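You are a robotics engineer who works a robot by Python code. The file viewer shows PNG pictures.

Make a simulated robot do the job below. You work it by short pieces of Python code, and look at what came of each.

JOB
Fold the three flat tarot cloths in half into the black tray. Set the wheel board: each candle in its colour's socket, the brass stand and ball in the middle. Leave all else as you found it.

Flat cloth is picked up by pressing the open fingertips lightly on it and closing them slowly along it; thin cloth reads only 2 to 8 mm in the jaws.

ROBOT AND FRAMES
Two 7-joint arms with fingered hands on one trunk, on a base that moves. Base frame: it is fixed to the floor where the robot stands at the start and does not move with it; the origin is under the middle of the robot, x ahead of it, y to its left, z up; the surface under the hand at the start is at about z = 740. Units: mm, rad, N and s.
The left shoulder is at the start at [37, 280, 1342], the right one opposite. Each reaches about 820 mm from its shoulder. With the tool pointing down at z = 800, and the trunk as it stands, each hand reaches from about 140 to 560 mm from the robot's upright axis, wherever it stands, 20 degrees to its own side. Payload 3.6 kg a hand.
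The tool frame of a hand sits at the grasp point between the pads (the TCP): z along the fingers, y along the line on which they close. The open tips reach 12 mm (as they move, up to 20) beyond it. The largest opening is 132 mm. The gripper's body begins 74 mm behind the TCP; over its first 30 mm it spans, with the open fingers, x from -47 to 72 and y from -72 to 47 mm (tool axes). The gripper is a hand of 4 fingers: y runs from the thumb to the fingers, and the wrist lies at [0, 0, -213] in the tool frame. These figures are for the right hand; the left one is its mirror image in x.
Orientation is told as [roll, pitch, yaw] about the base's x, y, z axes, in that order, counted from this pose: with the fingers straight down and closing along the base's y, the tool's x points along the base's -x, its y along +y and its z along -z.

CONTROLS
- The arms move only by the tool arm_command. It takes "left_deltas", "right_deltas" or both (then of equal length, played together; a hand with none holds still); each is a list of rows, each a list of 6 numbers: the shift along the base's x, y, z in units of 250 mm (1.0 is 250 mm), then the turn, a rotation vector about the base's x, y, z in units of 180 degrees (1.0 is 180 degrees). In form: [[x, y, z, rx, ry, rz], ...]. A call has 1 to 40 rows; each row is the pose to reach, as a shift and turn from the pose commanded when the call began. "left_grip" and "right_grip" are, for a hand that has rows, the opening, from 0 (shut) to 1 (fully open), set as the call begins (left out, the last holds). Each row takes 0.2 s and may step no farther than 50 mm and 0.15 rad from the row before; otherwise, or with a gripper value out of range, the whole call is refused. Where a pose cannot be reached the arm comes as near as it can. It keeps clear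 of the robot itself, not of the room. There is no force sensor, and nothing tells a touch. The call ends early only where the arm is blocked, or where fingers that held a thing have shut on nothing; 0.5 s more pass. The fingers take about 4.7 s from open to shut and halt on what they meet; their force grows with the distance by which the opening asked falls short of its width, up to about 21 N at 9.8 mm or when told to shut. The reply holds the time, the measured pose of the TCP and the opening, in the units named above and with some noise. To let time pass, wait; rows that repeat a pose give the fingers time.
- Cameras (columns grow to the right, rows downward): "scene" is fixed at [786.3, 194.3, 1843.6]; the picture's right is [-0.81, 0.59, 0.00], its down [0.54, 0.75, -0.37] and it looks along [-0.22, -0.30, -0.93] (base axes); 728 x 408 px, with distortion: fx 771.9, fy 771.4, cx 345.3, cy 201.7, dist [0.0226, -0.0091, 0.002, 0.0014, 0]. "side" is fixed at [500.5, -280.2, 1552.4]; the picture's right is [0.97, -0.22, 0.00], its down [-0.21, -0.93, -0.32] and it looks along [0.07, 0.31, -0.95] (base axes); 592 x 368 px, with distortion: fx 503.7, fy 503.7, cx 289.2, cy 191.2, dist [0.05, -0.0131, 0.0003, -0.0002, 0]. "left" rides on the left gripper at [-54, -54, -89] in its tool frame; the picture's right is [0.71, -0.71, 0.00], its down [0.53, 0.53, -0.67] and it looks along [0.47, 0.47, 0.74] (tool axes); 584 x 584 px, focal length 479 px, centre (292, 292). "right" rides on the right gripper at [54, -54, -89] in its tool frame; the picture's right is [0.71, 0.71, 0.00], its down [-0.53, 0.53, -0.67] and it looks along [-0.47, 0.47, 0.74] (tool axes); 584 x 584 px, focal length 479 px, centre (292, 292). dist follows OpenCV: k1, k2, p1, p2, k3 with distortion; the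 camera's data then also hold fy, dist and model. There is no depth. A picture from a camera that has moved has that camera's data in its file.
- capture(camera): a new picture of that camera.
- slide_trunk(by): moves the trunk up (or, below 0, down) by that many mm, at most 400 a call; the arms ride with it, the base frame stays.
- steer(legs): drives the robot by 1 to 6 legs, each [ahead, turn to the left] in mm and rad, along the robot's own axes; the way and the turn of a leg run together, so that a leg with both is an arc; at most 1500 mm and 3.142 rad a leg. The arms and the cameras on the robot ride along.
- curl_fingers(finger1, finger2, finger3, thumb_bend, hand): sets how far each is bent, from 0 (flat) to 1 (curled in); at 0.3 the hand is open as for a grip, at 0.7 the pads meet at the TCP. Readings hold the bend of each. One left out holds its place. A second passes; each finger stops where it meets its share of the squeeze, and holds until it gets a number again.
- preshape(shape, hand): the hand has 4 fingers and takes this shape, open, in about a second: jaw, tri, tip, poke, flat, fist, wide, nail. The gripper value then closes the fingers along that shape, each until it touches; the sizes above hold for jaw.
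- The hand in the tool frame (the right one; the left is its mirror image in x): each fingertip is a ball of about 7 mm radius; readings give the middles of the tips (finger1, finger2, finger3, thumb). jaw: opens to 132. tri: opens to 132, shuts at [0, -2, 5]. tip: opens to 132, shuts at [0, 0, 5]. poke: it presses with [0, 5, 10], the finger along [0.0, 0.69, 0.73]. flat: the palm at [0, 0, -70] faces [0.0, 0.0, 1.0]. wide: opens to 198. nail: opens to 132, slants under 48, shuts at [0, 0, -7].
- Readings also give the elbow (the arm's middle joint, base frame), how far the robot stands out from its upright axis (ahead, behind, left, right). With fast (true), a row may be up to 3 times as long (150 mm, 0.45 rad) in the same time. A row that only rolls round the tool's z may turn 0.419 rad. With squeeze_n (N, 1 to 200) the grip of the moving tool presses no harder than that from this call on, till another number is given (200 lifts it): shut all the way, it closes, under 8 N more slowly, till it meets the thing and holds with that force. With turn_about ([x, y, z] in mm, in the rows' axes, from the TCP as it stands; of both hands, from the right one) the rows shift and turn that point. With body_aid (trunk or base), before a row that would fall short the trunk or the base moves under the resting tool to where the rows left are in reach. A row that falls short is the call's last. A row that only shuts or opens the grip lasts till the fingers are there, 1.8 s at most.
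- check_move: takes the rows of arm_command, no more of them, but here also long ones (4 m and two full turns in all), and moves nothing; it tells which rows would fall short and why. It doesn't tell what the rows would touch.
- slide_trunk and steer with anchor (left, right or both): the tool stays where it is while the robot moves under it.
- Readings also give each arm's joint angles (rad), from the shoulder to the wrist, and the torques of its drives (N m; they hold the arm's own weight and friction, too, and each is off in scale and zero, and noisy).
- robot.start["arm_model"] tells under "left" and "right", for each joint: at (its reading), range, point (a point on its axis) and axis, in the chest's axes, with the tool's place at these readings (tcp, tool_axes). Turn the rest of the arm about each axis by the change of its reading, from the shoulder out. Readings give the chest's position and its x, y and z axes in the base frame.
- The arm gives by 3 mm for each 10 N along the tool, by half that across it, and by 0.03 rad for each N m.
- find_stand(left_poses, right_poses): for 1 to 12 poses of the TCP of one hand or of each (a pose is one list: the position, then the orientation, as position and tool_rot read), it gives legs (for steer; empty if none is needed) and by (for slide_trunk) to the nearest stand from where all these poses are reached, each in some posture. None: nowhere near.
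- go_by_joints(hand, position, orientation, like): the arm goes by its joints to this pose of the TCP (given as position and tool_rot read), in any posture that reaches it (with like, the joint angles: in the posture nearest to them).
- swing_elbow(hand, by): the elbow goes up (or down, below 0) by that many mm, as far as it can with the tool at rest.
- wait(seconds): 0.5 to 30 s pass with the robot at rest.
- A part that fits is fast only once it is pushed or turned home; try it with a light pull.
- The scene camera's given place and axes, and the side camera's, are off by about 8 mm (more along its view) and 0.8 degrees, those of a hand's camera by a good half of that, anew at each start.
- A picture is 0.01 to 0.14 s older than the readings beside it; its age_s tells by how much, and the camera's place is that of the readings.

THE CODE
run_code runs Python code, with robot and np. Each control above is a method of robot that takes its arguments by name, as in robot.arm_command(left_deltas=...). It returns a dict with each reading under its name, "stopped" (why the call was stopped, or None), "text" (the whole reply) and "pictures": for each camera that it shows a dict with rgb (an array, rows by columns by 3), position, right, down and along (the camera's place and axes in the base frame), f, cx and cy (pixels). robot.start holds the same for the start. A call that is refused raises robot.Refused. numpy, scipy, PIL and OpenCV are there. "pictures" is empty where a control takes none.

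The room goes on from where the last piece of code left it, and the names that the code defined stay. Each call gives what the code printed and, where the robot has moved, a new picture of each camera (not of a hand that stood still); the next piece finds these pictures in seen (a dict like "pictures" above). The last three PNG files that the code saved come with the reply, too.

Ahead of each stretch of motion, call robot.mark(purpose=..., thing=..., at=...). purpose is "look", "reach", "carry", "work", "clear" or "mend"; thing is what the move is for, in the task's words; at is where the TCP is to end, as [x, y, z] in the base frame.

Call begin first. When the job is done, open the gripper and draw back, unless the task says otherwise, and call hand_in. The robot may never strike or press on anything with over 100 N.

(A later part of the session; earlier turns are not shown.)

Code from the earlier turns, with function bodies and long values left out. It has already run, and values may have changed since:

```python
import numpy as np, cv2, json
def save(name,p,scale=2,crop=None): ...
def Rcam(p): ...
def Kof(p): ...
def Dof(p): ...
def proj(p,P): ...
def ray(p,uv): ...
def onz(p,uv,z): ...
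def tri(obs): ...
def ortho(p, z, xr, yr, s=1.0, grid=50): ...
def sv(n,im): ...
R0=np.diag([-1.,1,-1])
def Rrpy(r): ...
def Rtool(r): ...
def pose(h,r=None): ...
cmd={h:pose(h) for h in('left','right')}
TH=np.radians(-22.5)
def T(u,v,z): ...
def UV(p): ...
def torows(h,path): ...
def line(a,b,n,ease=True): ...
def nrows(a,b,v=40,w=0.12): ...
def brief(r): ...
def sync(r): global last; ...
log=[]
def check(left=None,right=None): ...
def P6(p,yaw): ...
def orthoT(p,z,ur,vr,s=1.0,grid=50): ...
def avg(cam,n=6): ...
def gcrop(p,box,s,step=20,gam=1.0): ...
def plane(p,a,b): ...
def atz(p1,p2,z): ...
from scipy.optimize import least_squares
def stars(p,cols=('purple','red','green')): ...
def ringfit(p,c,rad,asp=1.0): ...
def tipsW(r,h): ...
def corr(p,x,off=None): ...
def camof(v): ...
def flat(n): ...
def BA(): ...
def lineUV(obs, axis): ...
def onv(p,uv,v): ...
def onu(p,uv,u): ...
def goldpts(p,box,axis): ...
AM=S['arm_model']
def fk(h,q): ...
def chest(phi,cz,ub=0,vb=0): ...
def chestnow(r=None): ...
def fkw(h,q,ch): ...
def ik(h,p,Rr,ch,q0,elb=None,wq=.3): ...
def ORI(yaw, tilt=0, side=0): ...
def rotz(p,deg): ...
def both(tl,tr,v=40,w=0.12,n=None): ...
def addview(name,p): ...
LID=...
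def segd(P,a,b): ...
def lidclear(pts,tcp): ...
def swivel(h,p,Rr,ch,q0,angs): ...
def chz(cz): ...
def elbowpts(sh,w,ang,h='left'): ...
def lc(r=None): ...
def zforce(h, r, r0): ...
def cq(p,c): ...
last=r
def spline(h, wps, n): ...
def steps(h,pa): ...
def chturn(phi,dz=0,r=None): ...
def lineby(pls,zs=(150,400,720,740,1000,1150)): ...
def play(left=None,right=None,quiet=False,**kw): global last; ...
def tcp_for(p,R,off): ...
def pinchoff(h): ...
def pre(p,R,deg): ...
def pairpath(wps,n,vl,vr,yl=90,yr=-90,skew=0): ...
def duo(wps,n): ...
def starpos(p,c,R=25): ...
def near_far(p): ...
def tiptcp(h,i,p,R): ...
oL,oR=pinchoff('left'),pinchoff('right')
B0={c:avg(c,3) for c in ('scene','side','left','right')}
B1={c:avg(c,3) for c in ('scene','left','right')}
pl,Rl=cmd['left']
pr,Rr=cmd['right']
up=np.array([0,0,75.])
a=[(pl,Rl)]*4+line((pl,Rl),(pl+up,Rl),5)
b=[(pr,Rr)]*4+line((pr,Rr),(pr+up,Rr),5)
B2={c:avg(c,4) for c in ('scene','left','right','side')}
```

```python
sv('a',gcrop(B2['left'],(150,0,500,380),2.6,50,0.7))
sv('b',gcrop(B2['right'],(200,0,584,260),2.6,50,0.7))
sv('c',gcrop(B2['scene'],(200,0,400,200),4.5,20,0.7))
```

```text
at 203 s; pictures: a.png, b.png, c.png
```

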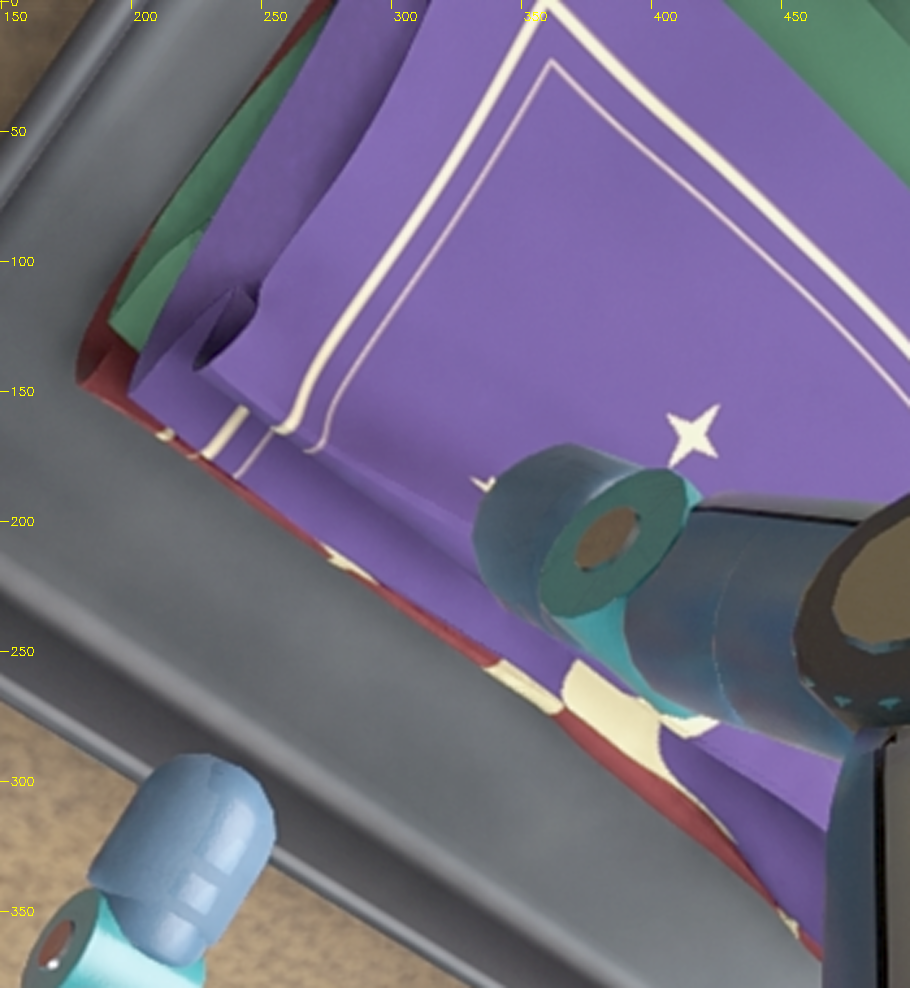

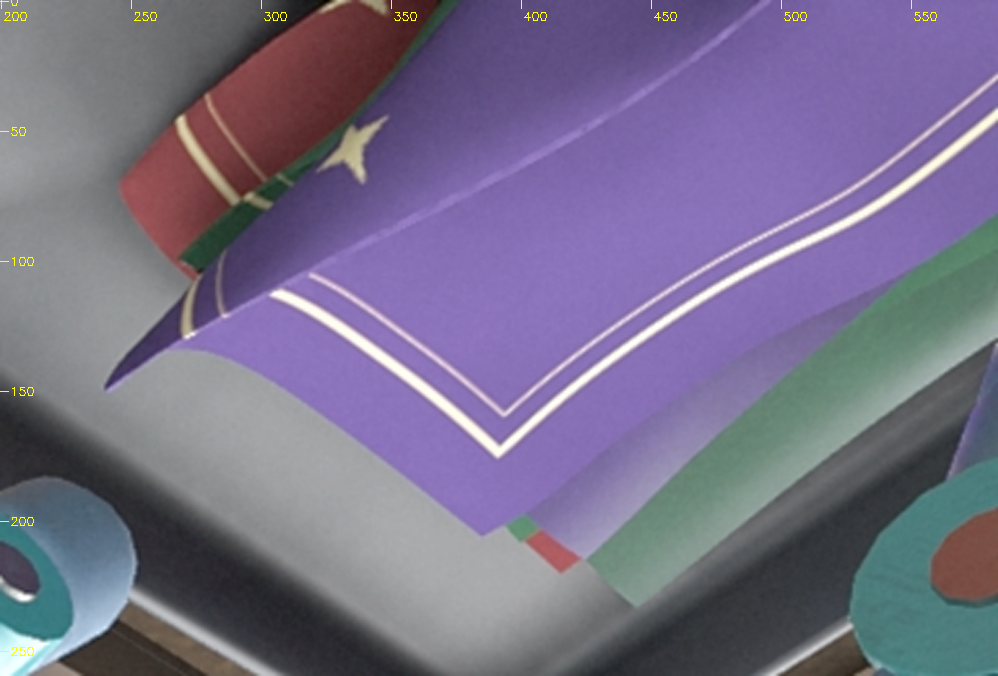

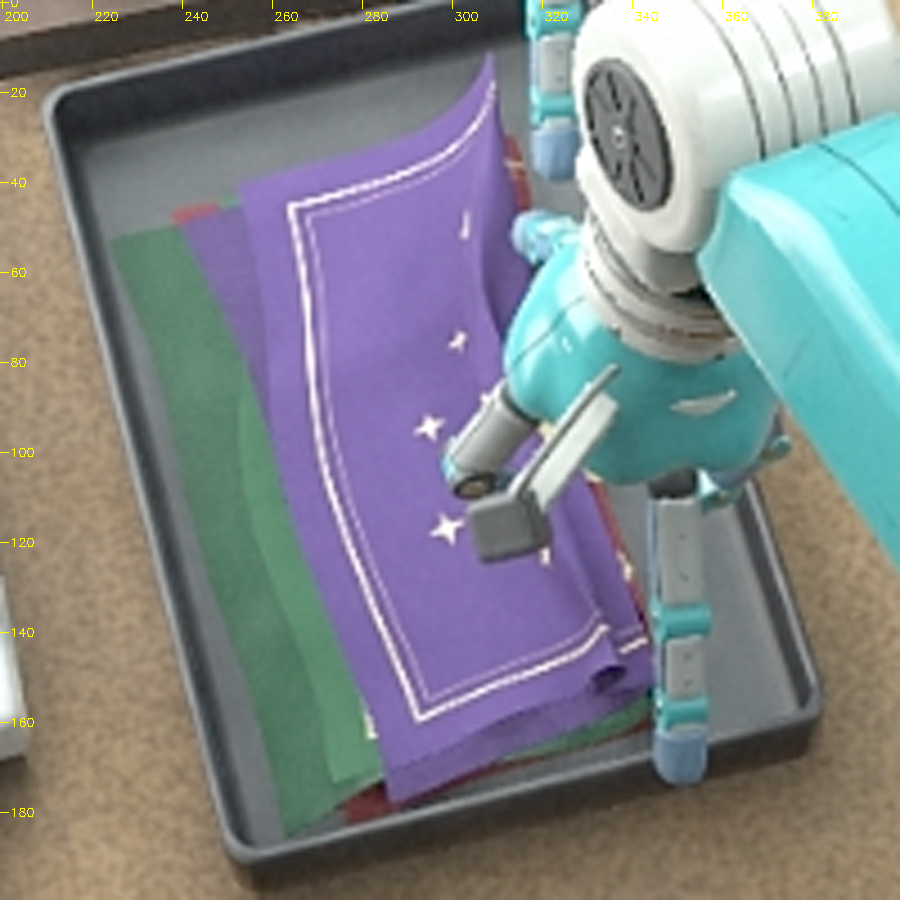

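```python
S=cq(B2['scene'],'scene'); Rr_=cq(B2['right'],'right'); Ll_=cq(B2['left'],'left')
def t2(l):
    o=tri(l)
    return o
print('peak',[UV(x) if np.ndim(x)==1 and len(x)==3 else x for x in (t2([(S,(308.5,11.5)),(Rr_,(239.5,149.5))]),)])
print(t2([(S,(308.5,11.5)),(Rr_,(239.5,149.5))]))
print(t2([(S,(264,45.5)),(Rr_,(391,175))]))
print(t2([(S,(253.3,41)),(Rr_,(385,205))]))
print(t2([(S,(293,159.5)),(Ll_,(362,0))]))
print(t2([(S,(333.3,139)),(Ll_,(272,173))]))
```

```text
Traceback (most recent call last):
  File "code88", line 5, in <module>
    print('peak',[UV(x) if np.ndim(x)==1 and len(x)==3 else x for x in (t2([(S,(308.5,11.5)),(Rr_,(239.5,149.5))]),)])
                           ~~~~~~~^^^
ValueError: setting an array element with a sequence. The requested array has an inhomogeneous shape after 1 dimensions. The detected shape was (2,) + inhomogeneous part.
at 203 s; pictures: none, as the robot has not moved
```

```python
def t2(l):
    o=tri(l)
    return np.round(UV(o[0]),1),np.round(o[1],1)
print('peak',t2([(S,(308.5,11.5)),(Rr_,(239.5,149.5))]))
print('border corner R',t2([(S,(264,45.5)),(Rr_,(391,175))]))
print('cloth corner R',t2([(S,(253.3,41)),(Rr_,(385,205))]))
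print('border corner L',t2([(S,(293,159.5)),(Ll_,(362,0))]))
print('pleat',t2([(S,(333.3,139)),(Ll_,(272,173))]))
print('red corner',t2([(S,(238,47.5)),(Rr_,(416,219))]))
```

```text
peak (array([ 547.1, -271.5,  783.8]), array([0.8, 0.8]))
border corner R (array([ 630. , -246.9,  752.5]), array([1.1, 1.1]))
cloth corner R (array([ 645.4, -260.9,  750.9]), array([1.2, 1.2]))
border corner L (array([628.6, -35. , 747.9]), array([1.5, 1.5]))
pleat (array([556.1, -57.8, 740.7]), array([1.9, 1.9]))
red corner (array([ 672.3, -256.7,  747.3]), array([0.8, 0.8]))
at 203 s; pictures: none, as the robot has not moved
```

```python
for nm,px in dict(gLow=(444,232),gUp=(401,208),red=(416,219),pLow=(425,214),pUp=(385,205)).items():
    print(nm,np.round(UV(onz(Rr_,px,749)),1))
for nm,px in dict(gLowR=(224.5,53),gLowL=(263.5,186),gUpL=(273.5,174),pUpL=(284.5,171),pLowL=(286,178.5),pLowR=(240,49.5),pUpR=(253.3,41),redL=(276,183)).items():
    print(nm,np.round(UV(onz(S,px,749)),1))
sv('a',orthoT(S,750,(490,730),(-320,30),2.8,25))
sv('b',orthoT(Rr_,750,(520,730),(-320,-100),4,25))
```

```text
gLow [[ 694.3 -251.5  749. ]]
gUp [[ 657.1 -258.   749. ]]
red [[ 671.3 -257.   749. ]]
pLow [[ 672.2 -251.4  749. ]]
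pUp [[ 648.1 -262.7  749. ]]
gLowR [[ 695.7 -249.7  749. ]]
gLowL [[681.1  -0.8 749. ]]
gUpL [[662.1 -16.8 749. ]]
pUpL [[644.5 -17.6 749. ]]
pLowL [[645.   -4.6 749. ]]
pLowR [[ 669.6 -250.1  749. ]]
pUpR [[ 645.  -260.8  749. ]]
redL [[661.5  -1.  749. ]]
at 203 s; pictures: a.png, b.png
```

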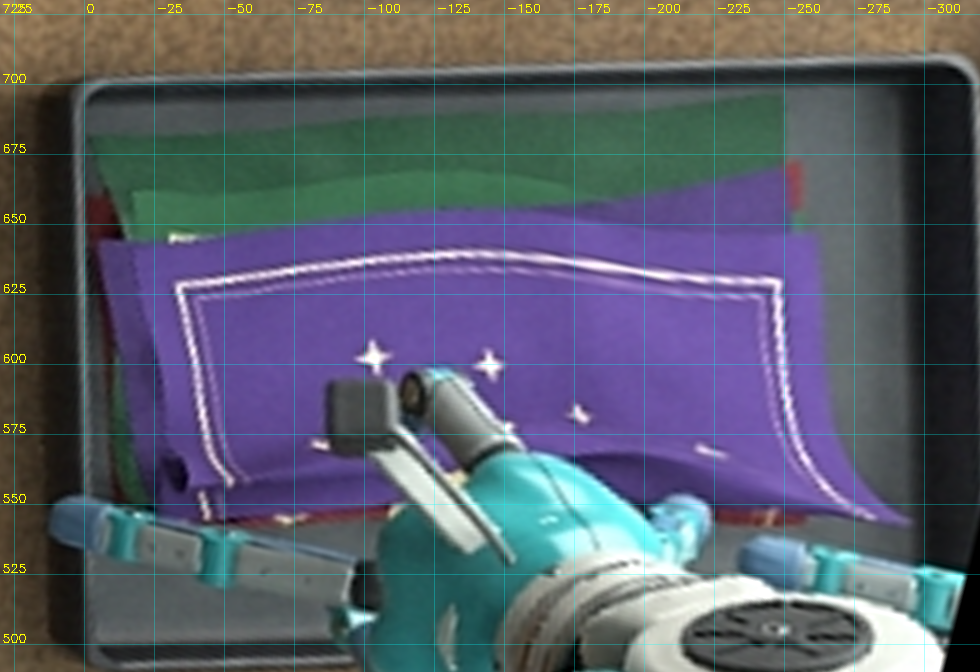

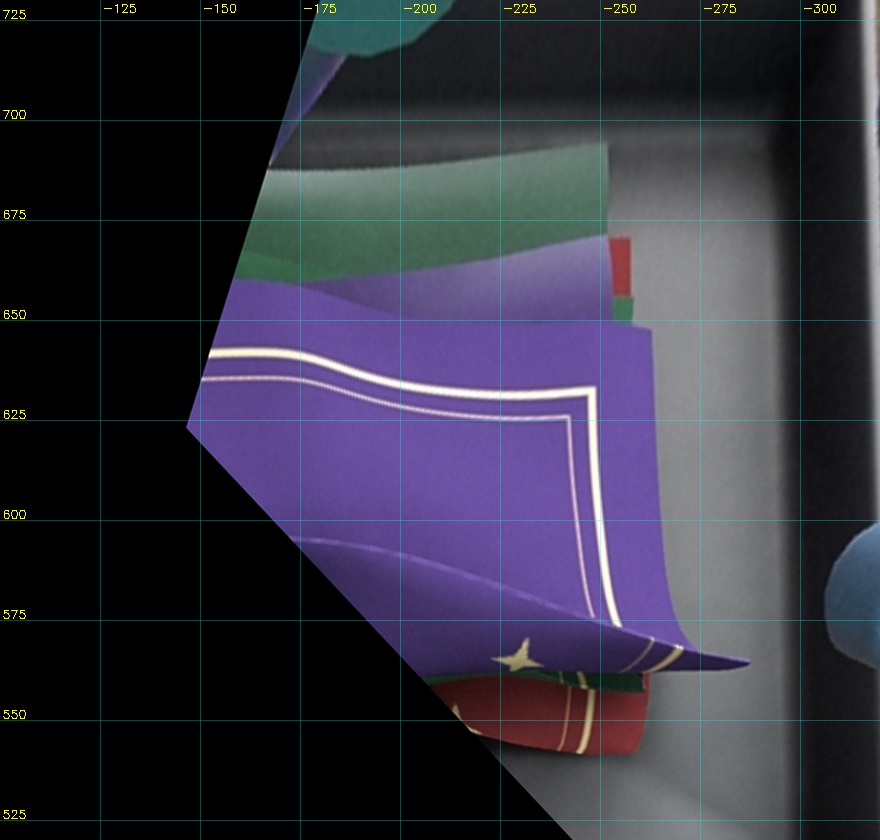

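```python
L_=np.array([UV(p) for p in LID]); print(L_.min(0),L_.max(0),len(L_))
ch0=chestnow(); qL=np.array(last['left_joint angles']); qR=np.array(last['right_joint angles'])
def turnclear(q):
    o=[]
    for phi in np.arange(-10,56,3):
        a,R,pts=fkw('left',q,chturn(phi)); o.append(lidclear(pts,a))
    a,R,pts=fkw('left',q,chturn(53))
    return round(min(o)),UV(a).round(),UV(pts[5]).round(),UV(pts[3]).round()
for uvz,o in [((290,-60,1100),(20,0,-25)),((290,-60,1150),(20,0,-35)),((280,-100,1100),(20,0,-35)),((260,-180,950),(20,0,-10)),((280,-140,1000),(20,0,-20)),((300,-30,1180),(20,0,-35))]:
    print(uvz,o)
    for a,q,e,pts in swivel('left',T(*uvz),ORI(*o),ch0,qL,[20,0,-20]):
        print('   sw',a,'e',round(e,1),q.round(2),UV(pts[3]).round(),turnclear(q))
for phi in (45,50,53,56):
    c=chturn(phi); a,R,pts=fkw('right',qR,c); print(phi,UV(c[0]).round(),UV(pts[1]).round())
```

```text
[150. 375. 790.] [ 680.  445. 1148.] 1955
(290, -60, 1100) (20, 0, -25)
   sw 20 e 0.0 [ 1.68  0.45 -0.66  1.98 -1.45  1.72  0.87] [ 406.  247. 1141.] (-48, array([ 224.,  194., 1100.]), array([ 144.,  234., 1293.]), array([   3.,  436., 1141.]))
   sw 0 e 0.0 [ 1.68  0.45 -0.66  1.98 -1.45  1.72  0.87] [ 406.  247. 1141.] (-48, array([ 224.,  194., 1100.]), array([ 144.,  234., 1293.]), array([   3.,  436., 1141.]))
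   sw -20 e 0.0 [ 2.1   0.77 -1.21  2.   -1.11  1.16  0.7 ] [ 359.  310. 1275.] (23, array([ 224.,  194., 1100.]), array([ 144.,  234., 1293.]), array([ -74.,  423., 1275.]))
(290, -60, 1150) (20, 0, -35)
   sw 20 e 0.0 [ 1.69  0.5  -0.56  2.   -1.44  1.64  0.86] [ 406.  265. 1154.] (-37, array([ 224.,  194., 1150.]), array([ 115.,  249., 1324.]), array([ -13.,  444., 1154.]))
   sw 0 e 0.0 [ 1.7   0.51 -0.56  2.   -1.44  1.64  0.86] [ 406.  266. 1155.] (-37, array([ 224.,  194., 1150.]), array([ 115.,  249., 1324.]), array([ -13.,  445., 1155.]))
   sw -20 e 0.0 [ 2.13  0.88 -1.17  2.01 -1.06  1.06  0.67] [ 347.  343. 1286.] (19, array([ 224.,  194., 1150.]), array([ 115.,  249., 1324.]), array([-109.,  427., 1286.]))
(280, -100, 1100) (20, 0, -35)
   sw 20 e 0.0 [ 1.64  0.4  -0.67  2.01 -1.6   1.58  0.9 ] [ 406.  235. 1124.] (-56, array([ 255.,  167., 1100.]), array([ 146.,  222., 1274.]), array([  14.,  431., 1124.]))
   sw 0 e 0.0 [ 1.64  0.4  -0.68  2.01 -1.6   1.57  0.9 ] [ 406.  236. 1125.] (-56, array([ 255.,  167., 1100.]), array([ 146.,  222., 1274.]), array([  13.,  431., 1125.]))
   sw -20 e 0.0 [ 2.08  0.73 -1.21  2.03 -1.26  0.98  0.81] [ 365.  299. 1267.] (23, array([ 255.,  167., 1100.]), array([ 146.,  222., 1274.]), array([ -62.,  423., 1267.]))
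(260, -180, 950) (20, 0, -10)
   sw 20 e 0.0 [ 1.61 -0.04 -0.96  1.56 -1.78  1.75  0.79] [ 356.  114. 1069.] (7, array([317., 112., 950.]), array([ 285.,  129., 1160.]), array([  98.,  331., 1069.]))
   sw 0 e 0.0 [ 1.61 -0.04 -0.96  1.56 -1.78  1.75  0.79] [ 356.  114. 1069.] (7, array([317., 112., 950.]), array([ 285.,  129., 1160.]), array([  98.,  331., 1069.]))
   sw -20 e 0.0 [ 2.02  0.15 -1.37  1.57 -1.32  1.25  0.78] [ 350.  130. 1197.] (29, array([317., 112., 950.]), array([ 285.,  129., 1160.]), array([  82.,  333., 1197.]))
(280, -140, 1000) (20, 0, -20)
   sw 20 e 0.0 [ 1.74  0.29 -1.03  1.82 -1.58  1.47  0.86] [ 393.  192. 1138.] (-50, array([ 291.,  148., 1000.]), array([ 226.,  181., 1200.]), array([  47.,  400., 1138.]))
   sw 0 e 0.0 [ 1.74  0.29 -1.03  1.82 -1.58  1.47  0.86] [ 393.  192. 1138.] (-50, array([ 291.,  148., 1000.]), array([ 226.,  181., 1200.]), array([  47.,  400., 1138.]))
   sw -20 e 0.0 [ 1.75  0.3  -1.04  1.82 -1.57  1.46  0.86] [ 393.  192. 1140.] (-48, array([ 291.,  148., 1000.]), array([ 226.,  181., 1200.]), array([  46.,  400., 1140.]))
(300, -30, 1180) (20, 0, -35)
   sw 20 e 0.0 [ 1.71  0.57 -0.47  1.96 -1.36  1.71  0.83] [ 405.  284. 1165.] (-33, array([ 202.,  216., 1180.]), array([  93.,  271., 1354.]), array([ -30.,  452., 1165.]))
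   sw 0 e 0.0 [ 1.71  0.57 -0.48  1.97 -1.35  1.7   0.82] [ 405.  286. 1167.] (-32, array([ 202.,  216., 1180.]), array([  93.,  271., 1354.]), array([ -32.,  453., 1167.]))
   sw -20 e 0.0 [ 2.2   1.   -1.2   1.99 -0.91  1.09  0.54] [ 328.  375. 1300.] (17, array([ 202.,  216., 1180.]), array([  93.,  271., 1354.]), array([-147.,  424., 1300.]))
45 [  16.  -11. 1077.] [ 240. -181. 1090.]
50 [  19.  -14. 1077.] [ 257. -163. 1090.]
53 [  20.  -15. 1077.] [ 266. -152. 1090.]
56 [  22.  -17. 1077.] [ 274. -141. 1090.]
at 203 s; pictures: none, as the robot has not moved
```

```python
def iksw(h,p,Rr,ch,q0,sw):
    lo,hi=np.array(AM[h]['range']).T; Rt=Rr.as_matrix()@R0
    def ang(pts):
        sh,w,e=pts[1],pts[5],pts[3]; ax=(w-sh)/np.linalg.norm(w-sh); out=np.cross([0,0,1],ax)*(1 if h=='left' else -1); out/=np.linalg.norm(out); dn=np.cross(ax,out); dn*=-np.sign(dn[2])
        return np.degrees(np.arctan2((e-sh)@dn,(e-sh)@out))
    def f(q):
        a,R,pts=fkw(h,q,ch); return np.concatenate([a-p,300*cv2.Rodrigues(R@Rt.T)[0].ravel(),[.3*(ang(pts)-sw)]])
    s=least_squares(f,np.clip(q0,lo+.03,hi-.03),bounds=(lo+.02,hi-.02)); a,R,pts=fkw(h,s.x,ch)
    return s.x,np.linalg.norm(s.fun[:6]),pts,ang(pts)
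for P,yaw in (((335,-50,880),50),((340,-70,880),50),((320,-70,880),50)):
  for sw in (-10,10):
    q=qL; o=[]
    for phi in (-10,0,10,20,26):
        q,e,pts,an=iksw('left',T(*P),ORI(yaw,5,-5),chturn(phi),q,sw); o.append((round(e),round(lidclear(pts,T(*P)))))
    o2=[]
    for phi in np.arange(26,56,3):
        a,R,pts=fkw('left',q,chturn(phi)); o2.append(lidclear(pts,a))
    a,R,pts=fkw('left',q,chturn(53))
    print(P,sw,o,'ride',round(min(o2)),'end',UV(a).round(),UV(pts[3]).round(),q.round(2))
print(last['right_fingertips'],last['right_bend'],last['stands out'],last['trunk travel left (down, up)'])
```

```text
(335, -50, 880) -10 [(0, 48), (0, 48), (0, 55), (0, 66), (0, 72)] ride 19 end [333.  86. 880.] [ 112.  304. 1126.] [ 1.86 -0.06 -1.36  1.43 -1.53  1.34  0.7 ]
(335, -50, 880) 10 [(0, 50), (0, 53), (0, 62), (0, 76), (0, 83)] ride 32 end [333.  86. 880.] [ 111.  305. 1064.] [ 1.64 -0.13 -1.17  1.43 -1.78  1.58  0.68]
(340, -70, 880) -10 [(0, 50), (0, 54), (0, 64), (0, 81), (0, 93)] ride 38 end [346.  71. 880.] [ 120.  284. 1124.] [ 1.88 -0.13 -1.35  1.34 -1.52  1.34  0.68]
(340, -70, 880) 10 [(0, 51), (0, 58), (0, 70), (0, 88), (0, 100)] ride 49 end [346.  71. 880.] [ 119.  284. 1066.] [ 1.67 -0.19 -1.16  1.33 -1.78  1.57  0.66]
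(320, -70, 880) -10 [(0, 50), (0, 54), (0, 64), (0, 79), (0, 89)] ride 33 end [328.  61. 880.] [ 118.  289. 1126.] [ 1.88 -0.11 -1.35  1.43 -1.53  1.34  0.75]
(320, -70, 880) 10 [(0, 52), (0, 59), (0, 70), (0, 86), (0, 97)] ride 46 end [328.  61. 880.] [ 117.  289. 1064.] [ 1.65 -0.18 -1.17  1.42 -1.78  1.58  0.73]
[[91.9, -0.2, -5.5], [-0.3, 23.0, 5.3], [-95.9, 0.3, -10.5], [-0.3, -22.6, 6.6]] [0.09, 0.6, 0.06, 0.61] [640.0, 250.0, 350.0, 470.0] [-354.0, 321.0]
at 203 s; pictures: none, as the robot has not moved
```

```python
P=T(340,-70,890)
a=spline('left',[(1,P,ORI(50,5,-5))],10)
print(steps('left',a),check(a,None))
robot.mark(purpose="clear",thing="left hand, away from the tray",at=list(map(float,P)))
r=play(left=a,left_grip=1.0); lc()
```

```text
(np.float64(26.6), 0.084) every row is in reach
left fingertips at the last pose, as now bent (base frame): [[372.0, -150.0, 899.0], [276.0, -174.0, 881.0], [201.0, -238.0, 900.0], [298.0, -217.0, 887.0]]
t 205.7 stopped None base [9.7, 28.6, -0.568] chest [20.6, 20.9, 1077.1]
  left [287.3, -193.7, 889.8] uv [339.56 -69.01 889.8 ] [-0.122, 0.012, 0.475] w 130.7 elb [460.0, 53.0, 1081.0]
  right [403.8, -445.4, 864.5] uv [ 543.51 -256.97  864.5 ] [0.211, -0.002, -1.962] w 32.4 elb [81.0, -487.0, 1037.1]
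  lid clear 51 elbow uv [ 405.  225. 1080.] swivel 5 q [1.56, 0.353, -1.197, 1.85, -1.717, 1.606, 1.26]
at 206 s; pictures: scene, left, side
```

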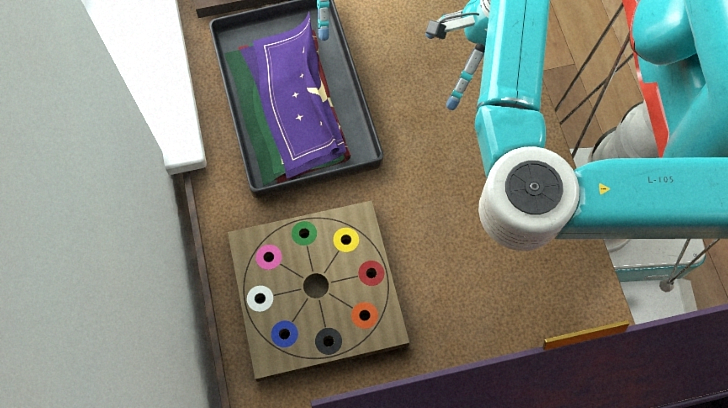

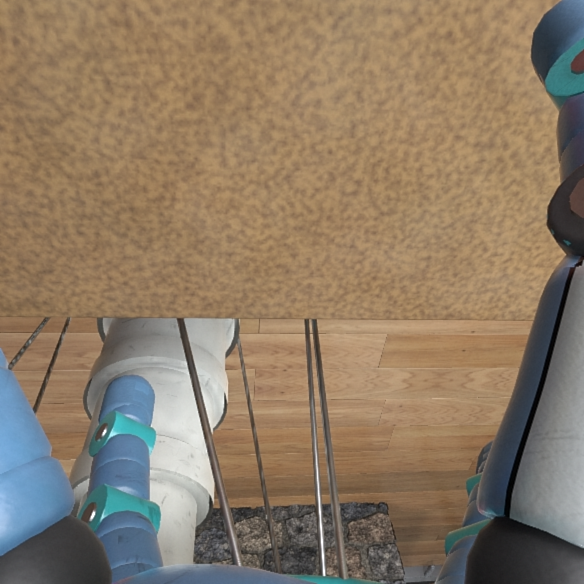

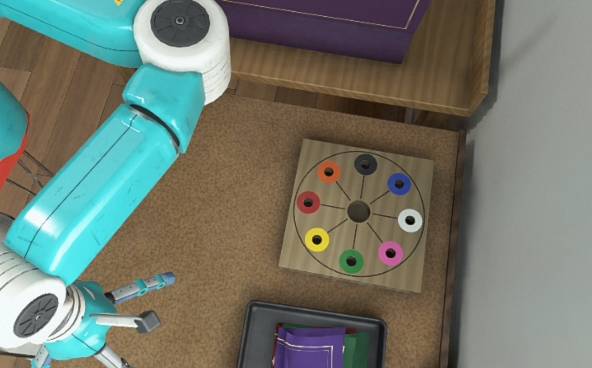

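```python
C0={c:avg(c,6) for c in ('scene','side')}
robot.mark(purpose="reach",thing="stand for smoothing the cloths and setting the candles",at=list(map(float,cmd['right'][0])))
r=robot.steer(legs=[[0,float(np.radians(36))]],anchor='both'); sync(r); brief(r); lc()
qL=np.array(r['left_joint angles']); phi0=np.degrees(r['robot x, y, heading'][2]-TH); print('phi',phi0)
o=[]
for phi in np.arange(phi0,56,3):
    a,R,pts=fkw('left',qL,chturn(phi)); a2,R2,p2=fkw('right',r['right_joint angles'],chturn(phi)); o.append((round(lidclear(pts,a)),UV(a2).round().tolist()))
print(o)
```

```text
t 209.2 stopped None base [0.6, 11.6, -0.261] chest [14.7, 7.7, 1077.1]
  left [284.4, -193.8, 890.2] uv [336.92 -70.21 890.2 ] [-0.122, 0.014, 0.477] w 130.7 elb [389.0, 96.0, 1085.1]
  right [400.4, -444.8, 864.3] uv [ 540.14 -257.72  864.3 ] [0.209, 0.0, -1.96] w 32.4 elb [100.8, -557.1, 1045.2]
  lid clear 65 elbow uv [ 322.  237. 1086.] swivel 4 q [1.651, 0.101, -1.21, 1.609, -1.707, 1.559, 0.984]
phi 7.545801547085513
[(65, [539.0, -258.0, 867.0]), (63, [553.0, -232.0, 867.0]), (59, [565.0, -206.0, 867.0]), (47, [575.0, -179.0, 867.0]), (36, [585.0, -151.0, 867.0]), (25, [592.0, -123.0, 867.0]), (15, [599.0, -94.0, 867.0]), (6, [604.0, -66.0, 867.0]), (-2, [607.0, -37.0, 867.0]), (-10, [609.0, -8.0, 867.0]), (-16, [609.0, 22.0, 867.0]), (-21, [607.0, 51.0, 867.0]), (-24, [605.0, 80.0, 867.0]), (-18, [600.0, 109.0, 867.0]), (-6, [594.0, 137.0, 867.0]), (10, [587.0, 165.0, 867.0]), (27, [578.0, 193.0, 867.0])]
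at 209 s; pictures: scene, right, side
```

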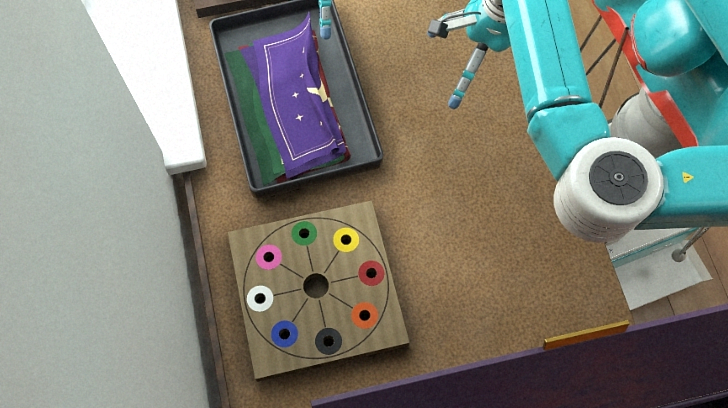

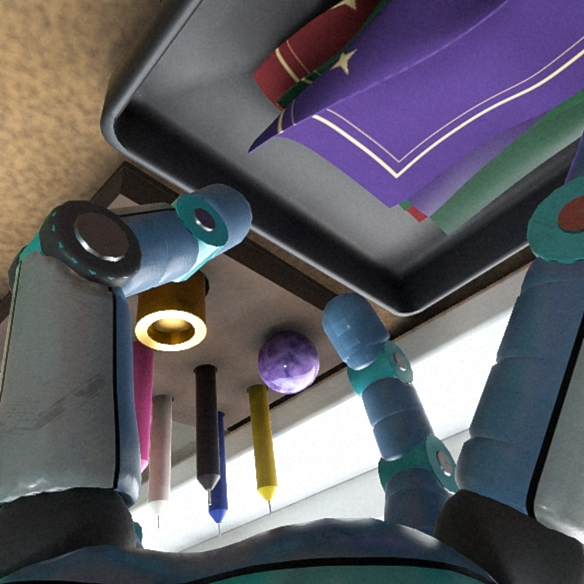

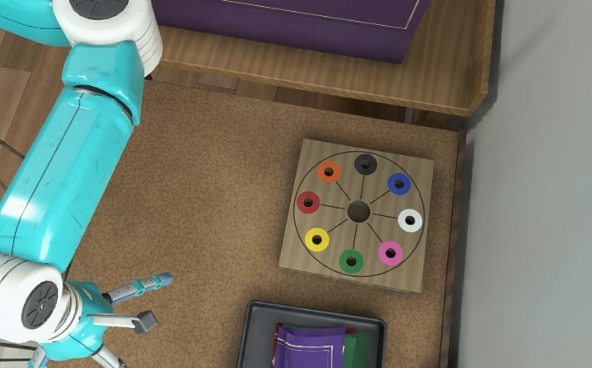

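```python
print(r['text'])
print({k:v for k,v in r.items() if k not in('pictures','text')})
```

```text
t: 209.2
left_position: [284.4, -193.8, 890.2]
left_tool_rot: [-0.122, 0.014, 0.477]
left_gripper_width: 130.7
left_shape: tip
left_bend: [0.06, 0.3, 0.06, 0.31]
left_fingertips: [[-95.8, -0.9, -9.8], [0.5, 73.5, 5.2], [96.0, 0.1, -9.1], [0.4, -71.8, 4.4]]
left_joint angles: [1.651, 0.101, -1.21, 1.609, -1.707, 1.559, 0.984]
left_joint torques: [12.35, 2.9, 5.62, 1.1, 0.05, -0.07, 0.09]
left_elbow: [389.0, 96.0, 1085.1]
right_position: [400.4, -444.8, 864.3]
right_tool_rot: [0.209, 0.0, -1.96]
right_gripper_width: 32.4
right_shape: tip
right_bend: [0.09, 0.6, 0.06, 0.61]
right_fingertips: [[91.9, -0.2, -5.5], [-0.3, 23.0, 5.3], [-95.9, 0.3, -10.5], [-0.3, -22.6, 6.6]]
right_joint angles: [1.007, 1.169, -0.815, 1.836, 1.286, -1.562, 0.948]
right_joint torques: [12.67, 6.95, 5.74, 0.88, -0.1, 0.17, -0.13]
right_elbow: [100.8, -557.1, 1045.2]
trunk travel left (down, up): [-354.0, 321.0]
robot x, y, heading: [0.6, 11.6, -0.261]
stands out: [550.0, 260.0, 350.0, 600.0]
chest position: [14.7, 7.7, 1077.1]
chest axes: [[0.9645, -0.257, -0.061], [0.2575, 0.9663, 0.0], [0.0589, -0.0157, 0.9981]]
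cut short: leg 1
{'stopped': None, 't': 209.2, 'left_position': [284.4, -193.8, 890.2], 'left_tool_rot': [-0.122, 0.014, 0.477], 'left_gripper_width': 130.7, 'left_shape': 'tip', 'left_bend': [0.06, 0.3, 0.06, 0.31], 'left_fingertips': [[-95.8, -0.9, -9.8], [0.5, 73.5, 5.2], [96.0, 0.1, -9.1], [0.4, -71.8, 4.4]], 'left_joint angles': [1.651, 0.101, -1.21, 1.609, -1.707, 1.559, 0.984], 'left_joint torques': [12.35, 2.9, 5.62, 1.1, 0.05, -0.07, 0.09], 'left_elbow': [389.0, 96.0, 1085.1], 'right_position': [400.4, -444.8, 864.3], 'right_tool_rot': [0.209, 0.0, -1.96], 'right_gripper_width': 32.4, 'right_shape': 'tip', 'right_bend': [0.09, 0.6, 0.06, 0.61], 'right_fingertips': [[91.9, -0.2, -5.5], [-0.3, 23.0, 5.3], [-95.9, 0.3, -10.5], [-0.3, -22.6, 6.6]], 'right_joint angles': [1.007, 1.169, -0.815, 1.836, 1.286, -1.562, 0.948], 'right_joint torques': [12.67, 6.95, 5.74, 0.88, -0.1, 0.17, -0.13], 'right_elbow': [100.8, -557.1, 1045.2], 'trunk travel left (down, up)': [-354.0, 321.0], 'robot x, y, heading': [0.6, 11.6, -0.261], 'stands out': [550.0, 260.0, 350.0, 600.0], 'chest position': [14.7, 7.7, 1077.1], 'chest axes': [[0.9645, -0.257, -0.061], [0.2575, 0.9663, 0.0], [0.0589, -0.0157, 0.9981]], 'cut short': 'leg 1'}
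at 209 s; pictures: none, as the robot has not moved
```

```python
print(log[-1]['chest axes'],log[-1]['right_joint angles'],log[-1]['stands out'])
D0={c:avg(c,4) for c in ('scene','side','left')}
sv('a',gcrop(D0['scene'],(520,0,728,320),3,20,0.8)); sv('b',D0['left']['rgb'])
```

```text
[[0.8405, -0.5383, -0.0611], [0.5393, 0.8421, 0.0], [0.0515, -0.033, 0.9981]] [1.279, 0.705, -0.955, 1.395, 1.211, -1.564, 0.689] [640.0, 250.0, 350.0, 470.0]
at 209 s; pictures: a.png, b.png
```

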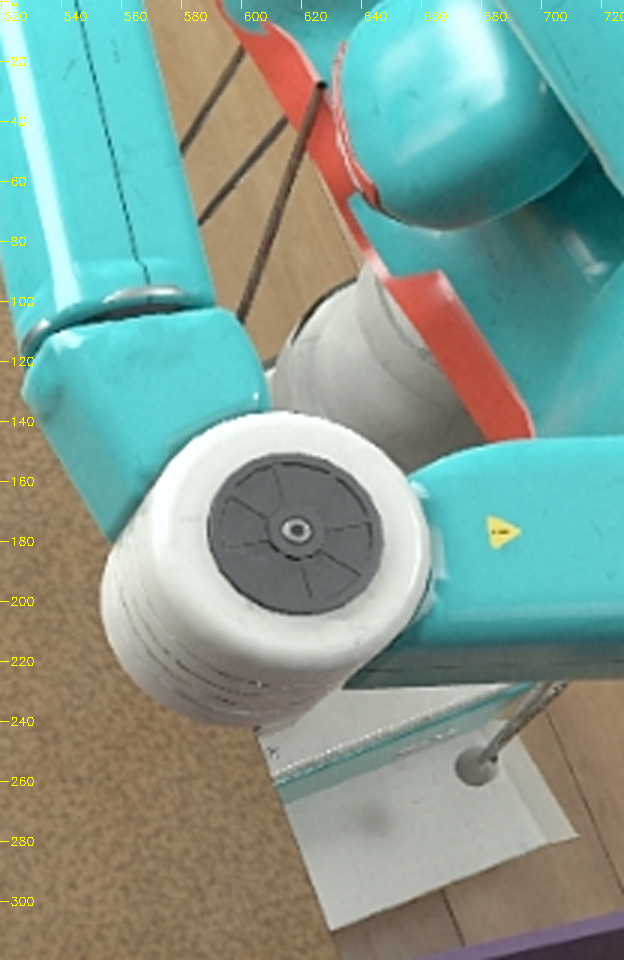

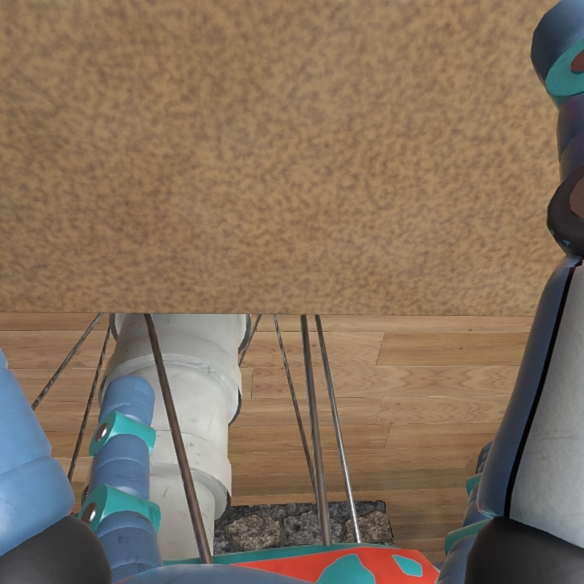

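```python
S=cq(D0['scene'],'scene'); Lc=cq(D0['left'],'left')
def plane(p,a,b):
    ra=np.ravel(ray(p,a)); rb=np.ravel(ray(p,b)); n=np.cross(ra,rb); n/=np.linalg.norm(n); return n,n@np.array(p['position'])
def lineat(p1,p2,z):
    return np.linalg.solve(np.array([p1[0],p2[0],[0,0,1]]),[p1[1],p2[1],z])
sl=[plane(S,(626.5,28),(600,107)),plane(S,(613,40),(586,74)),plane(S,(600,15),(580,50))]
ll=[plane(Lc,(149,315),(205,560)),plane(Lc,(305,315),(323,545)),plane(Lc,(320,315),(358,542)),plane(Lc,(277,315),(313,495))]
x,y,hd=r['robot x, y, heading']
for i,s in enumerate(sl):
    for j,l in enumerate(ll):
        o=[]
        for z in (400,700,741,1000):
            p=lineat(s,l,z); d=p[:2]-[x,y]; o.append((z,round(np.hypot(*d)),round(np.degrees(np.arctan2(d[1],d[0])-hd)),round(UV(p)[0])))
        print(i,j,o)
```

```text
0 0 [(400, 171, 20, 148), (700, 137, -10, 133), (741, 136, -15, 131), (1000, 152, -44, 118)]
0 1 [(400, 177, -108, -37), (700, 148, -83, 33), (741, 146, -79, 42), (1000, 155, -54, 103)]
0 2 [(400, 205, -112, -55), (700, 173, -92, 12), (741, 170, -89, 21), (1000, 167, -68, 78)]
0 3 [(400, 118, -93, 5), (700, 135, -76, 45), (741, 139, -74, 51), (1000, 162, -64, 86)]
1 0 [(400, 434, 5, 420), (700, 249, -7, 245), (741, 225, -11, 221), (1000, 120, -59, 70)]
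1 1 [(400, 182, -65, 93), (700, 154, -72, 64), (741, 150, -73, 60), (1000, 128, -80, 34)]
1 2 [(400, 185, -72, 77), (700, 171, -88, 24), (741, 171, -91, 16), (1000, 174, -106, -30)]
1 3 [(400, 211, -29, 192), (700, 151, -58, 92), (741, 147, -63, 79), (1000, 155, -99, -8)]
2 0 [(400, 373, 7, 357), (700, 257, -7, 253), (741, 243, -10, 239), (1000, 178, -38, 150)]
2 1 [(400, 193, -59, 117), (700, 182, -53, 124), (741, 181, -52, 125), (1000, 173, -46, 132)]
2 2 [(400, 195, -62, 109), (700, 185, -62, 104), (741, 183, -62, 103), (1000, 174, -61, 99)]
2 3 [(400, 207, -30, 188), (700, 185, -42, 149), (741, 183, -44, 143), (1000, 173, -57, 109)]
at 209 s; pictures: none, as the robot has not moved
```

```python
for P,yaw in (((298,-158,890),32),((310,-130,890),35),((290,-200,890),30)):
    a=spline('left',[(1,T(*P),ORI(yaw,5,-5))],6); print(P,check(a,None)[:400])
print([UV(np.ravel(onz(Lc,p,0))).round() for p in ((385,502),(225,508))])
print(r['text'][-200:])
for l in log[-1:]: print(l['left_joint torques'],l['right_joint torques'])
```

```text
(298, -158, 890) left hand would fall short: row 3, 4, 5, 6 (row 3: the arm would meet the robot's body; short by 5.0 mm and 0.017 rad; no clear posture reaches the last pose from here; it does with the tool turned by [-0.209, 0.157, -0.035] rad about the base axes; with body_aid the robot looks for a place from which the rows are in reach)
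left fingertips at the last pose, as now bent (base frame): [[309.0, -244.
(310, -130, 890) left hand would fall short: row 5, 6 (row 5: the arm would meet the robot's body; short by 14.0 mm and 0.052 rad; the last pose is in reach with the trunk moved by -200.0 mm; with body_aid the robot looks for a place from which the rows are in reach)
left fingertips at the last pose, as now bent (base frame): [[330.0, -217.0, 902.0], [221.0, -169.0, 876.0], [142.0, -258.0, 896.0], [252.0, -309.0, 
(290, -200, 890) left hand would fall short: row 3, 4, 5, 6 (row 3: the arm would meet the robot's body; short by 27.0 mm and 0.07 rad; no clear posture reaches the last pose from here; it does with the tool turned by [-0.419, 0.314, -0.052] rad about the base axes; with body_aid the robot looks for a place from which the rows are in reach)
left fingertips at the last pose, as now bent (base frame): [[286.0, -283.
[array([-1414.,  -667.,     0.]), array([-1395.,   -24.,     0.])]
.6, 11.6, -0.261]
stands out: [550.0, 260.0, 350.0, 600.0]
chest position: [14.7, 7.7, 1077.1]
chest axes: [[0.9645, -0.257, -0.061], [0.2575, 0.9663, 0.0], [0.0589, -0.0157, 0.9981]]
cut short: leg 1
[12.3, 3.0, 5.92, 0.54, -0.02, -0.13, 0.03] [16.92, 4.97, 5.27, 1.05, -0.13, 0.16, -0.07]
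at 209 s; pictures: scene, side
```

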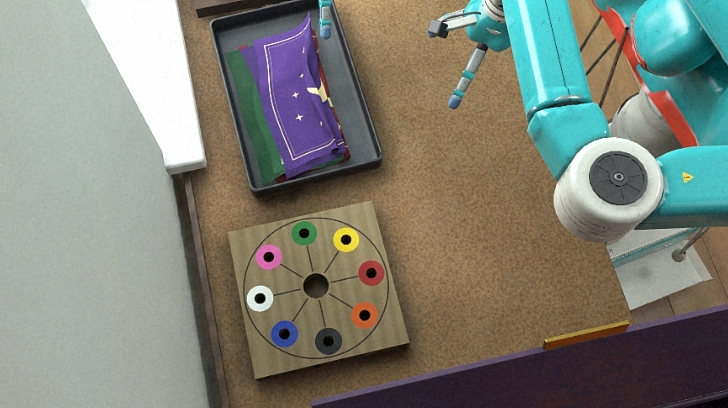

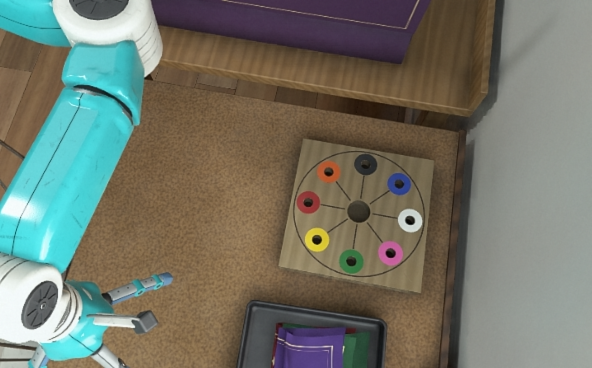

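```python
qL=np.array(last['left_joint angles']); pL,RL=cmd['left']
for sw in (-30,-45,-55,-65):
    q,e,pts,an=iksw('left',pL,RL,chestnow(),qL,sw)
    o=[]
    for phi in np.arange(8,66,3):
        a,R,p2=fkw('left',q,chturn(phi)); o.append(round(lidclear(p2,a)))
    print(sw,round(e,1),round(an),q.round(2),UV(pts[3]).round(),min(o),o[-1],UV(a).round(),UV(p2[3]).round())
# reach of the right arm for candidate end stands
def chmove(phi,du,dv,dz=0):
    c,R=chturn(phi,dz); return c+T(du,dv,0),R
for phi in (55,58,62,66):
    c=chmove(phi,-16,-11); a,R,pts=fkw('right',last['right_joint angles'],c); sh=pts[1]
    d=[round(np.linalg.norm(T(u,v,z)-sh)) for u,v,z in ((698,234,1070),(640,259,1070),(721,176,1070),(700,-480,1070),(701,-430,1070),(550,-476,1070))]
    print(phi,UV(c[0]).round(),UV(sh).round(),d)
```

```text
-30 0.0 -30 [ 2.05  0.17 -1.6   1.61 -1.31  1.1   0.95] [ 303.  220. 1201.] 30 67 [274. 207. 890.] [  11.  335. 1201.]
-45 0.0 -45 [ 2.22  0.15 -1.77  1.61 -1.09  0.91  0.87] [ 279.  198. 1242.] 82 90 [274. 207. 890.] [  16.  303. 1242.]
-55 0.0 -55 [ 2.34  0.12 -1.88  1.61 -0.92  0.8   0.77] [ 259.  180. 1265.] 93 106 [274. 207. 890.] [  21.  277. 1265.]
-65 0.0 -65 [ 2.45  0.08 -1.98  1.6  -0.71  0.7   0.64] [ 237.  159. 1282.] 103 120 [274. 207. 890.] [  27.  247. 1282.]
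55 [   7.  -29. 1077.] [ 257. -160. 1085.] [591, 568, 573, 547, 520, 431]
58 [   9.  -31. 1077.] [ 265. -148. 1085.] [578, 554, 560, 547, 519, 435]
62 [  11.  -33. 1077.] [ 275. -132. 1085.] [560, 535, 542, 550, 520, 441]
66 [  13.  -34. 1077.] [ 284. -115. 1085.] [542, 517, 526, 554, 523, 449]
at 209 s; pictures: none, as the robot has not moved
```

```python
robot.mark(purpose="clear",thing="left elbow, clear of the case lid",at=list(map(float,cmd['left'][0])))
r=robot.swing_elbow(hand='left',by=155); sync(r); brief(r); lc(); print(r['text'][-120:])
qL=np.array(r['left_joint angles'])
print([round(lidclear(*(lambda o:(o[2],o[0]))(fkw('left',qL,chturn(phi))))) for phi in np.arange(8,66,3)])
q=np.array(r['right_joint angles'])
for phi in (20,35,50,60):
    q,e,pts,an=iksw('right',*cmd['right'],chmove(phi,-16*(phi-8)/52,-11*(phi-8)/52),q,8); print(phi,round(e,1),q.round(2),UV(pts[3]).round())
```

```text
t 210.6 stopped None base [0.6, 11.6, -0.261] chest [15.1, 7.7, 1077.9]
  left [283.9, -194.2, 890.0] uv [336.61 -70.77 890.  ] [-0.122, 0.014, 0.473] w 130.7 elb [358.7, 85.9, 1211.0]
  right [399.4, -445.5, 864.1] uv [ 539.48 -258.74  864.1 ] [0.209, 0.0, -1.96] w 32.4 elb [99.9, -557.9, 1046.0]
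  lid clear 72 elbow uv [ 299.  216. 1210.] swivel -33 q [2.082, 0.169, -1.627, 1.614, -1.272, 1.065, 0.942]
sition: [15.1, 7.7, 1077.9]
chest axes: [[0.9646, -0.2567, -0.061], [0.2572, 0.9664, 0.0001], [0.0589, -0.0158, 0.9981]]
[72, 73, 72, 71, 70, 68, 65, 58, 53, 48, 44, 41, 41, 44, 49, 58, 65, 68, 70, 72]
20 0.0 [ 0.56  1.39 -0.41  2.04  1.3  -1.58  1.04] [ 329. -494. 1043.]
35 0.0 [-0.33  1.41  0.43  2.23  1.31 -1.59  1.09] [ 341. -502. 1040.]
50 0.0 [-0.94  1.09  0.97  2.38  1.3  -1.58  1.04] [ 329. -494. 1041.]
60 0.0 [-1.13  0.78  1.13  2.45  1.29 -1.58  0.93] [ 305. -474. 1036.]
at 211 s; pictures: scene, side
```

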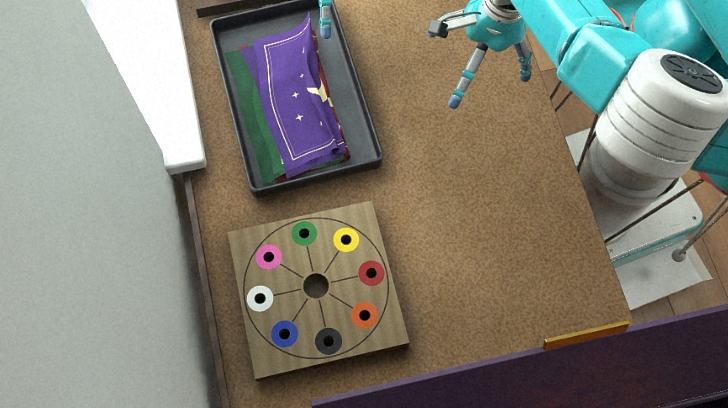

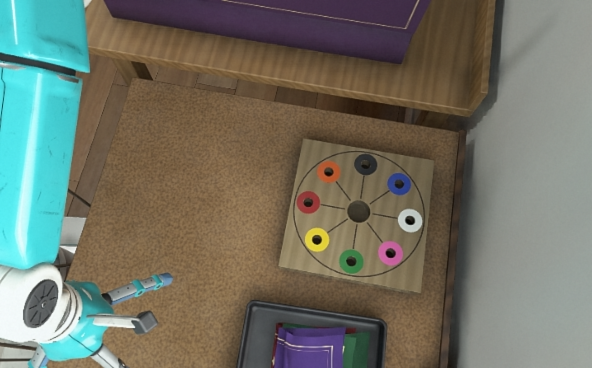

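```python
RACK=dict(orange=(551,-427),pink=(601,-428),black=(651,-429),yellow=(701,-430),green=(550,-476),red=(600,-478),white=(650,-479),blue=(700,-480),stand=(583,-369),ball=(672,-371))
SOCK=dict(green=(638.2,95.3),yellow=(580.9,119.9),red=(557.8,178.2),orange=(582.3,235.3),black=(640.4,258.6),blue=(697.9,234.0),white=(720.9,175.6),pink=(696.2,118.2),stand=(639.3,176.9))
print(np.array(AM['right']['range']).T.round(2))
for phi in (52,58):
  ch=chmove(phi,-16,-11); print('phi',phi)
  for nm,(u,v),yaw in [('orange',RACK['orange'],-135),('green',RACK['green'],-135),('blue',RACK['blue'],-135),('stand',RACK['stand'],-135),('mid',(640,-130),-90),('sred',SOCK['red'],-45),('sblue',SOCK['blue'],-45)]:
    for sw in (0,25):
        q,e,pts,an=iksw('right',T(u,v,840),ORI(yaw),ch,np.array([0,1.2,0,1.8,1.3,-1.5,.5]),sw)
        print('  ',nm,sw,round(e,1),round(an),q.round(2),UV(pts[3]).round())
```

```text
[[-1.15 -0.4  -2.57  0.03 -2.86 -2.01 -3.  ]
 [ 2.97  2.57  2.57  2.51  2.86  2.01  3.  ]]
phi 52
   orange 0 0.1 4 [-1.13  0.91  1.08  1.89  1.45 -1.58  1.16] [ 273. -506. 1053.]
   orange 25 0.0 25 [-0.85  0.79  1.17  1.9   1.25 -1.89  1.09] [ 279. -485.  972.]
   green 0 0.1 6 [-1.13  0.88  1.12  1.76  1.44 -1.6   0.99] [ 262. -507. 1049.]
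   green 25 0.0 25 [-0.88  0.77  1.22  1.77  1.24 -1.86  0.93] [ 270. -489.  979.]
   blue 0 0.0 0 [-0.82  1.34  0.8   1.04  1.54 -1.52  0.79] [ 412. -451. 1068.]
   blue 25 0.0 25 [-0.55  1.21  0.97  1.05  1.17 -1.75  0.74] [ 416. -439. 1014.]
   stand 0 0.0 0 [-1.1   1.09  1.    1.9   1.49 -1.52  1.34] [ 323. -496. 1069.]
   stand 25 0.0 25 [-0.74  0.9   1.05  1.91  1.26 -1.89  1.27] [ 325. -473.  971.]
   mid 0 0.0 0 [-0.2   1.52  0.2   1.85  1.52 -1.53  1.12] [ 489. -377. 1065.]
   mid 25 0.0 25 [-0.04  1.19  0.34  1.86  1.26 -1.89  1.06] [ 480. -357.  970.]
   sred 0 0.0 0 [ 1.25  1.06 -1.14  1.57  1.51 -1.52  0.88] [ 557. -111. 1070.]
   sred 25 0.0 25 [ 0.97  0.87 -0.64  1.56  1.21 -1.83  0.81] [ 539. -103.  988.]
   sblue 0 0.3 0 [ 1.51  0.56 -1.58  0.2   1.88 -1.47  0.04] [ 482.   41. 1073.]
   sblue 25 0.3 25 [ 1.51  0.56 -1.58  0.19  1.89 -1.47  0.04] [ 482.   41. 1073.]
phi 58
   orange 0 0.2 11 [-1.13  0.71  1.18  1.91  1.39 -1.67  1.08] [ 268. -484. 1028.]
   orange 25 0.0 25 [-0.94  0.64  1.27  1.91  1.25 -1.88  1.03] [ 276. -467.  973.]
   green 0 0.2 12 [-1.13  0.69  1.22  1.76  1.37 -1.68  0.91] [ 262. -484. 1026.]
   green 25 0.0 25 [-0.97  0.64  1.32  1.76  1.23 -1.86  0.86] [ 270. -470.  979.]
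   blue 0 0.0 0 [-0.99  1.21  0.95  1.07  1.54 -1.52  0.75] [ 413. -442. 1070.]
   blue 25 0.0 25 [-0.73  1.1   1.14  1.08  1.17 -1.75  0.7 ] [ 418. -430. 1013.]
   stand 0 0.1 5 [-1.13  0.88  1.09  1.93  1.44 -1.6   1.28] [ 316. -480. 1049.]
   stand 25 0.0 25 [-0.86  0.76  1.17  1.94  1.26 -1.89  1.21] [ 320. -458.  971.]
   mid 0 0.0 0 [-0.61  1.44  0.58  1.92  1.51 -1.53  1.12] [ 489. -377. 1066.]
   mid 25 0.0 25 [-0.29  1.14  0.58  1.94  1.27 -1.9   1.06] [ 481. -356.  968.]
   sred 0 0.0 0 [ 1.12  1.21 -1.04  1.71  1.51 -1.52  0.95] [ 576. -110. 1069.]
   sred 25 0.0 25 [ 0.82  0.98 -0.52  1.69  1.23 -1.86  0.88] [ 557. -102.  981.]
   sblue 0 0.0 0 [ 1.32  0.93 -1.17  0.79  1.54 -1.51  0.35] [ 550.  -14. 1071.]
   sblue 25 0.0 25 [ 1.18  0.83 -0.68  0.79  1.14 -1.68  0.31] [ 542.   -9. 1033.]
at 211 s; pictures: none, as the robot has not moved
```

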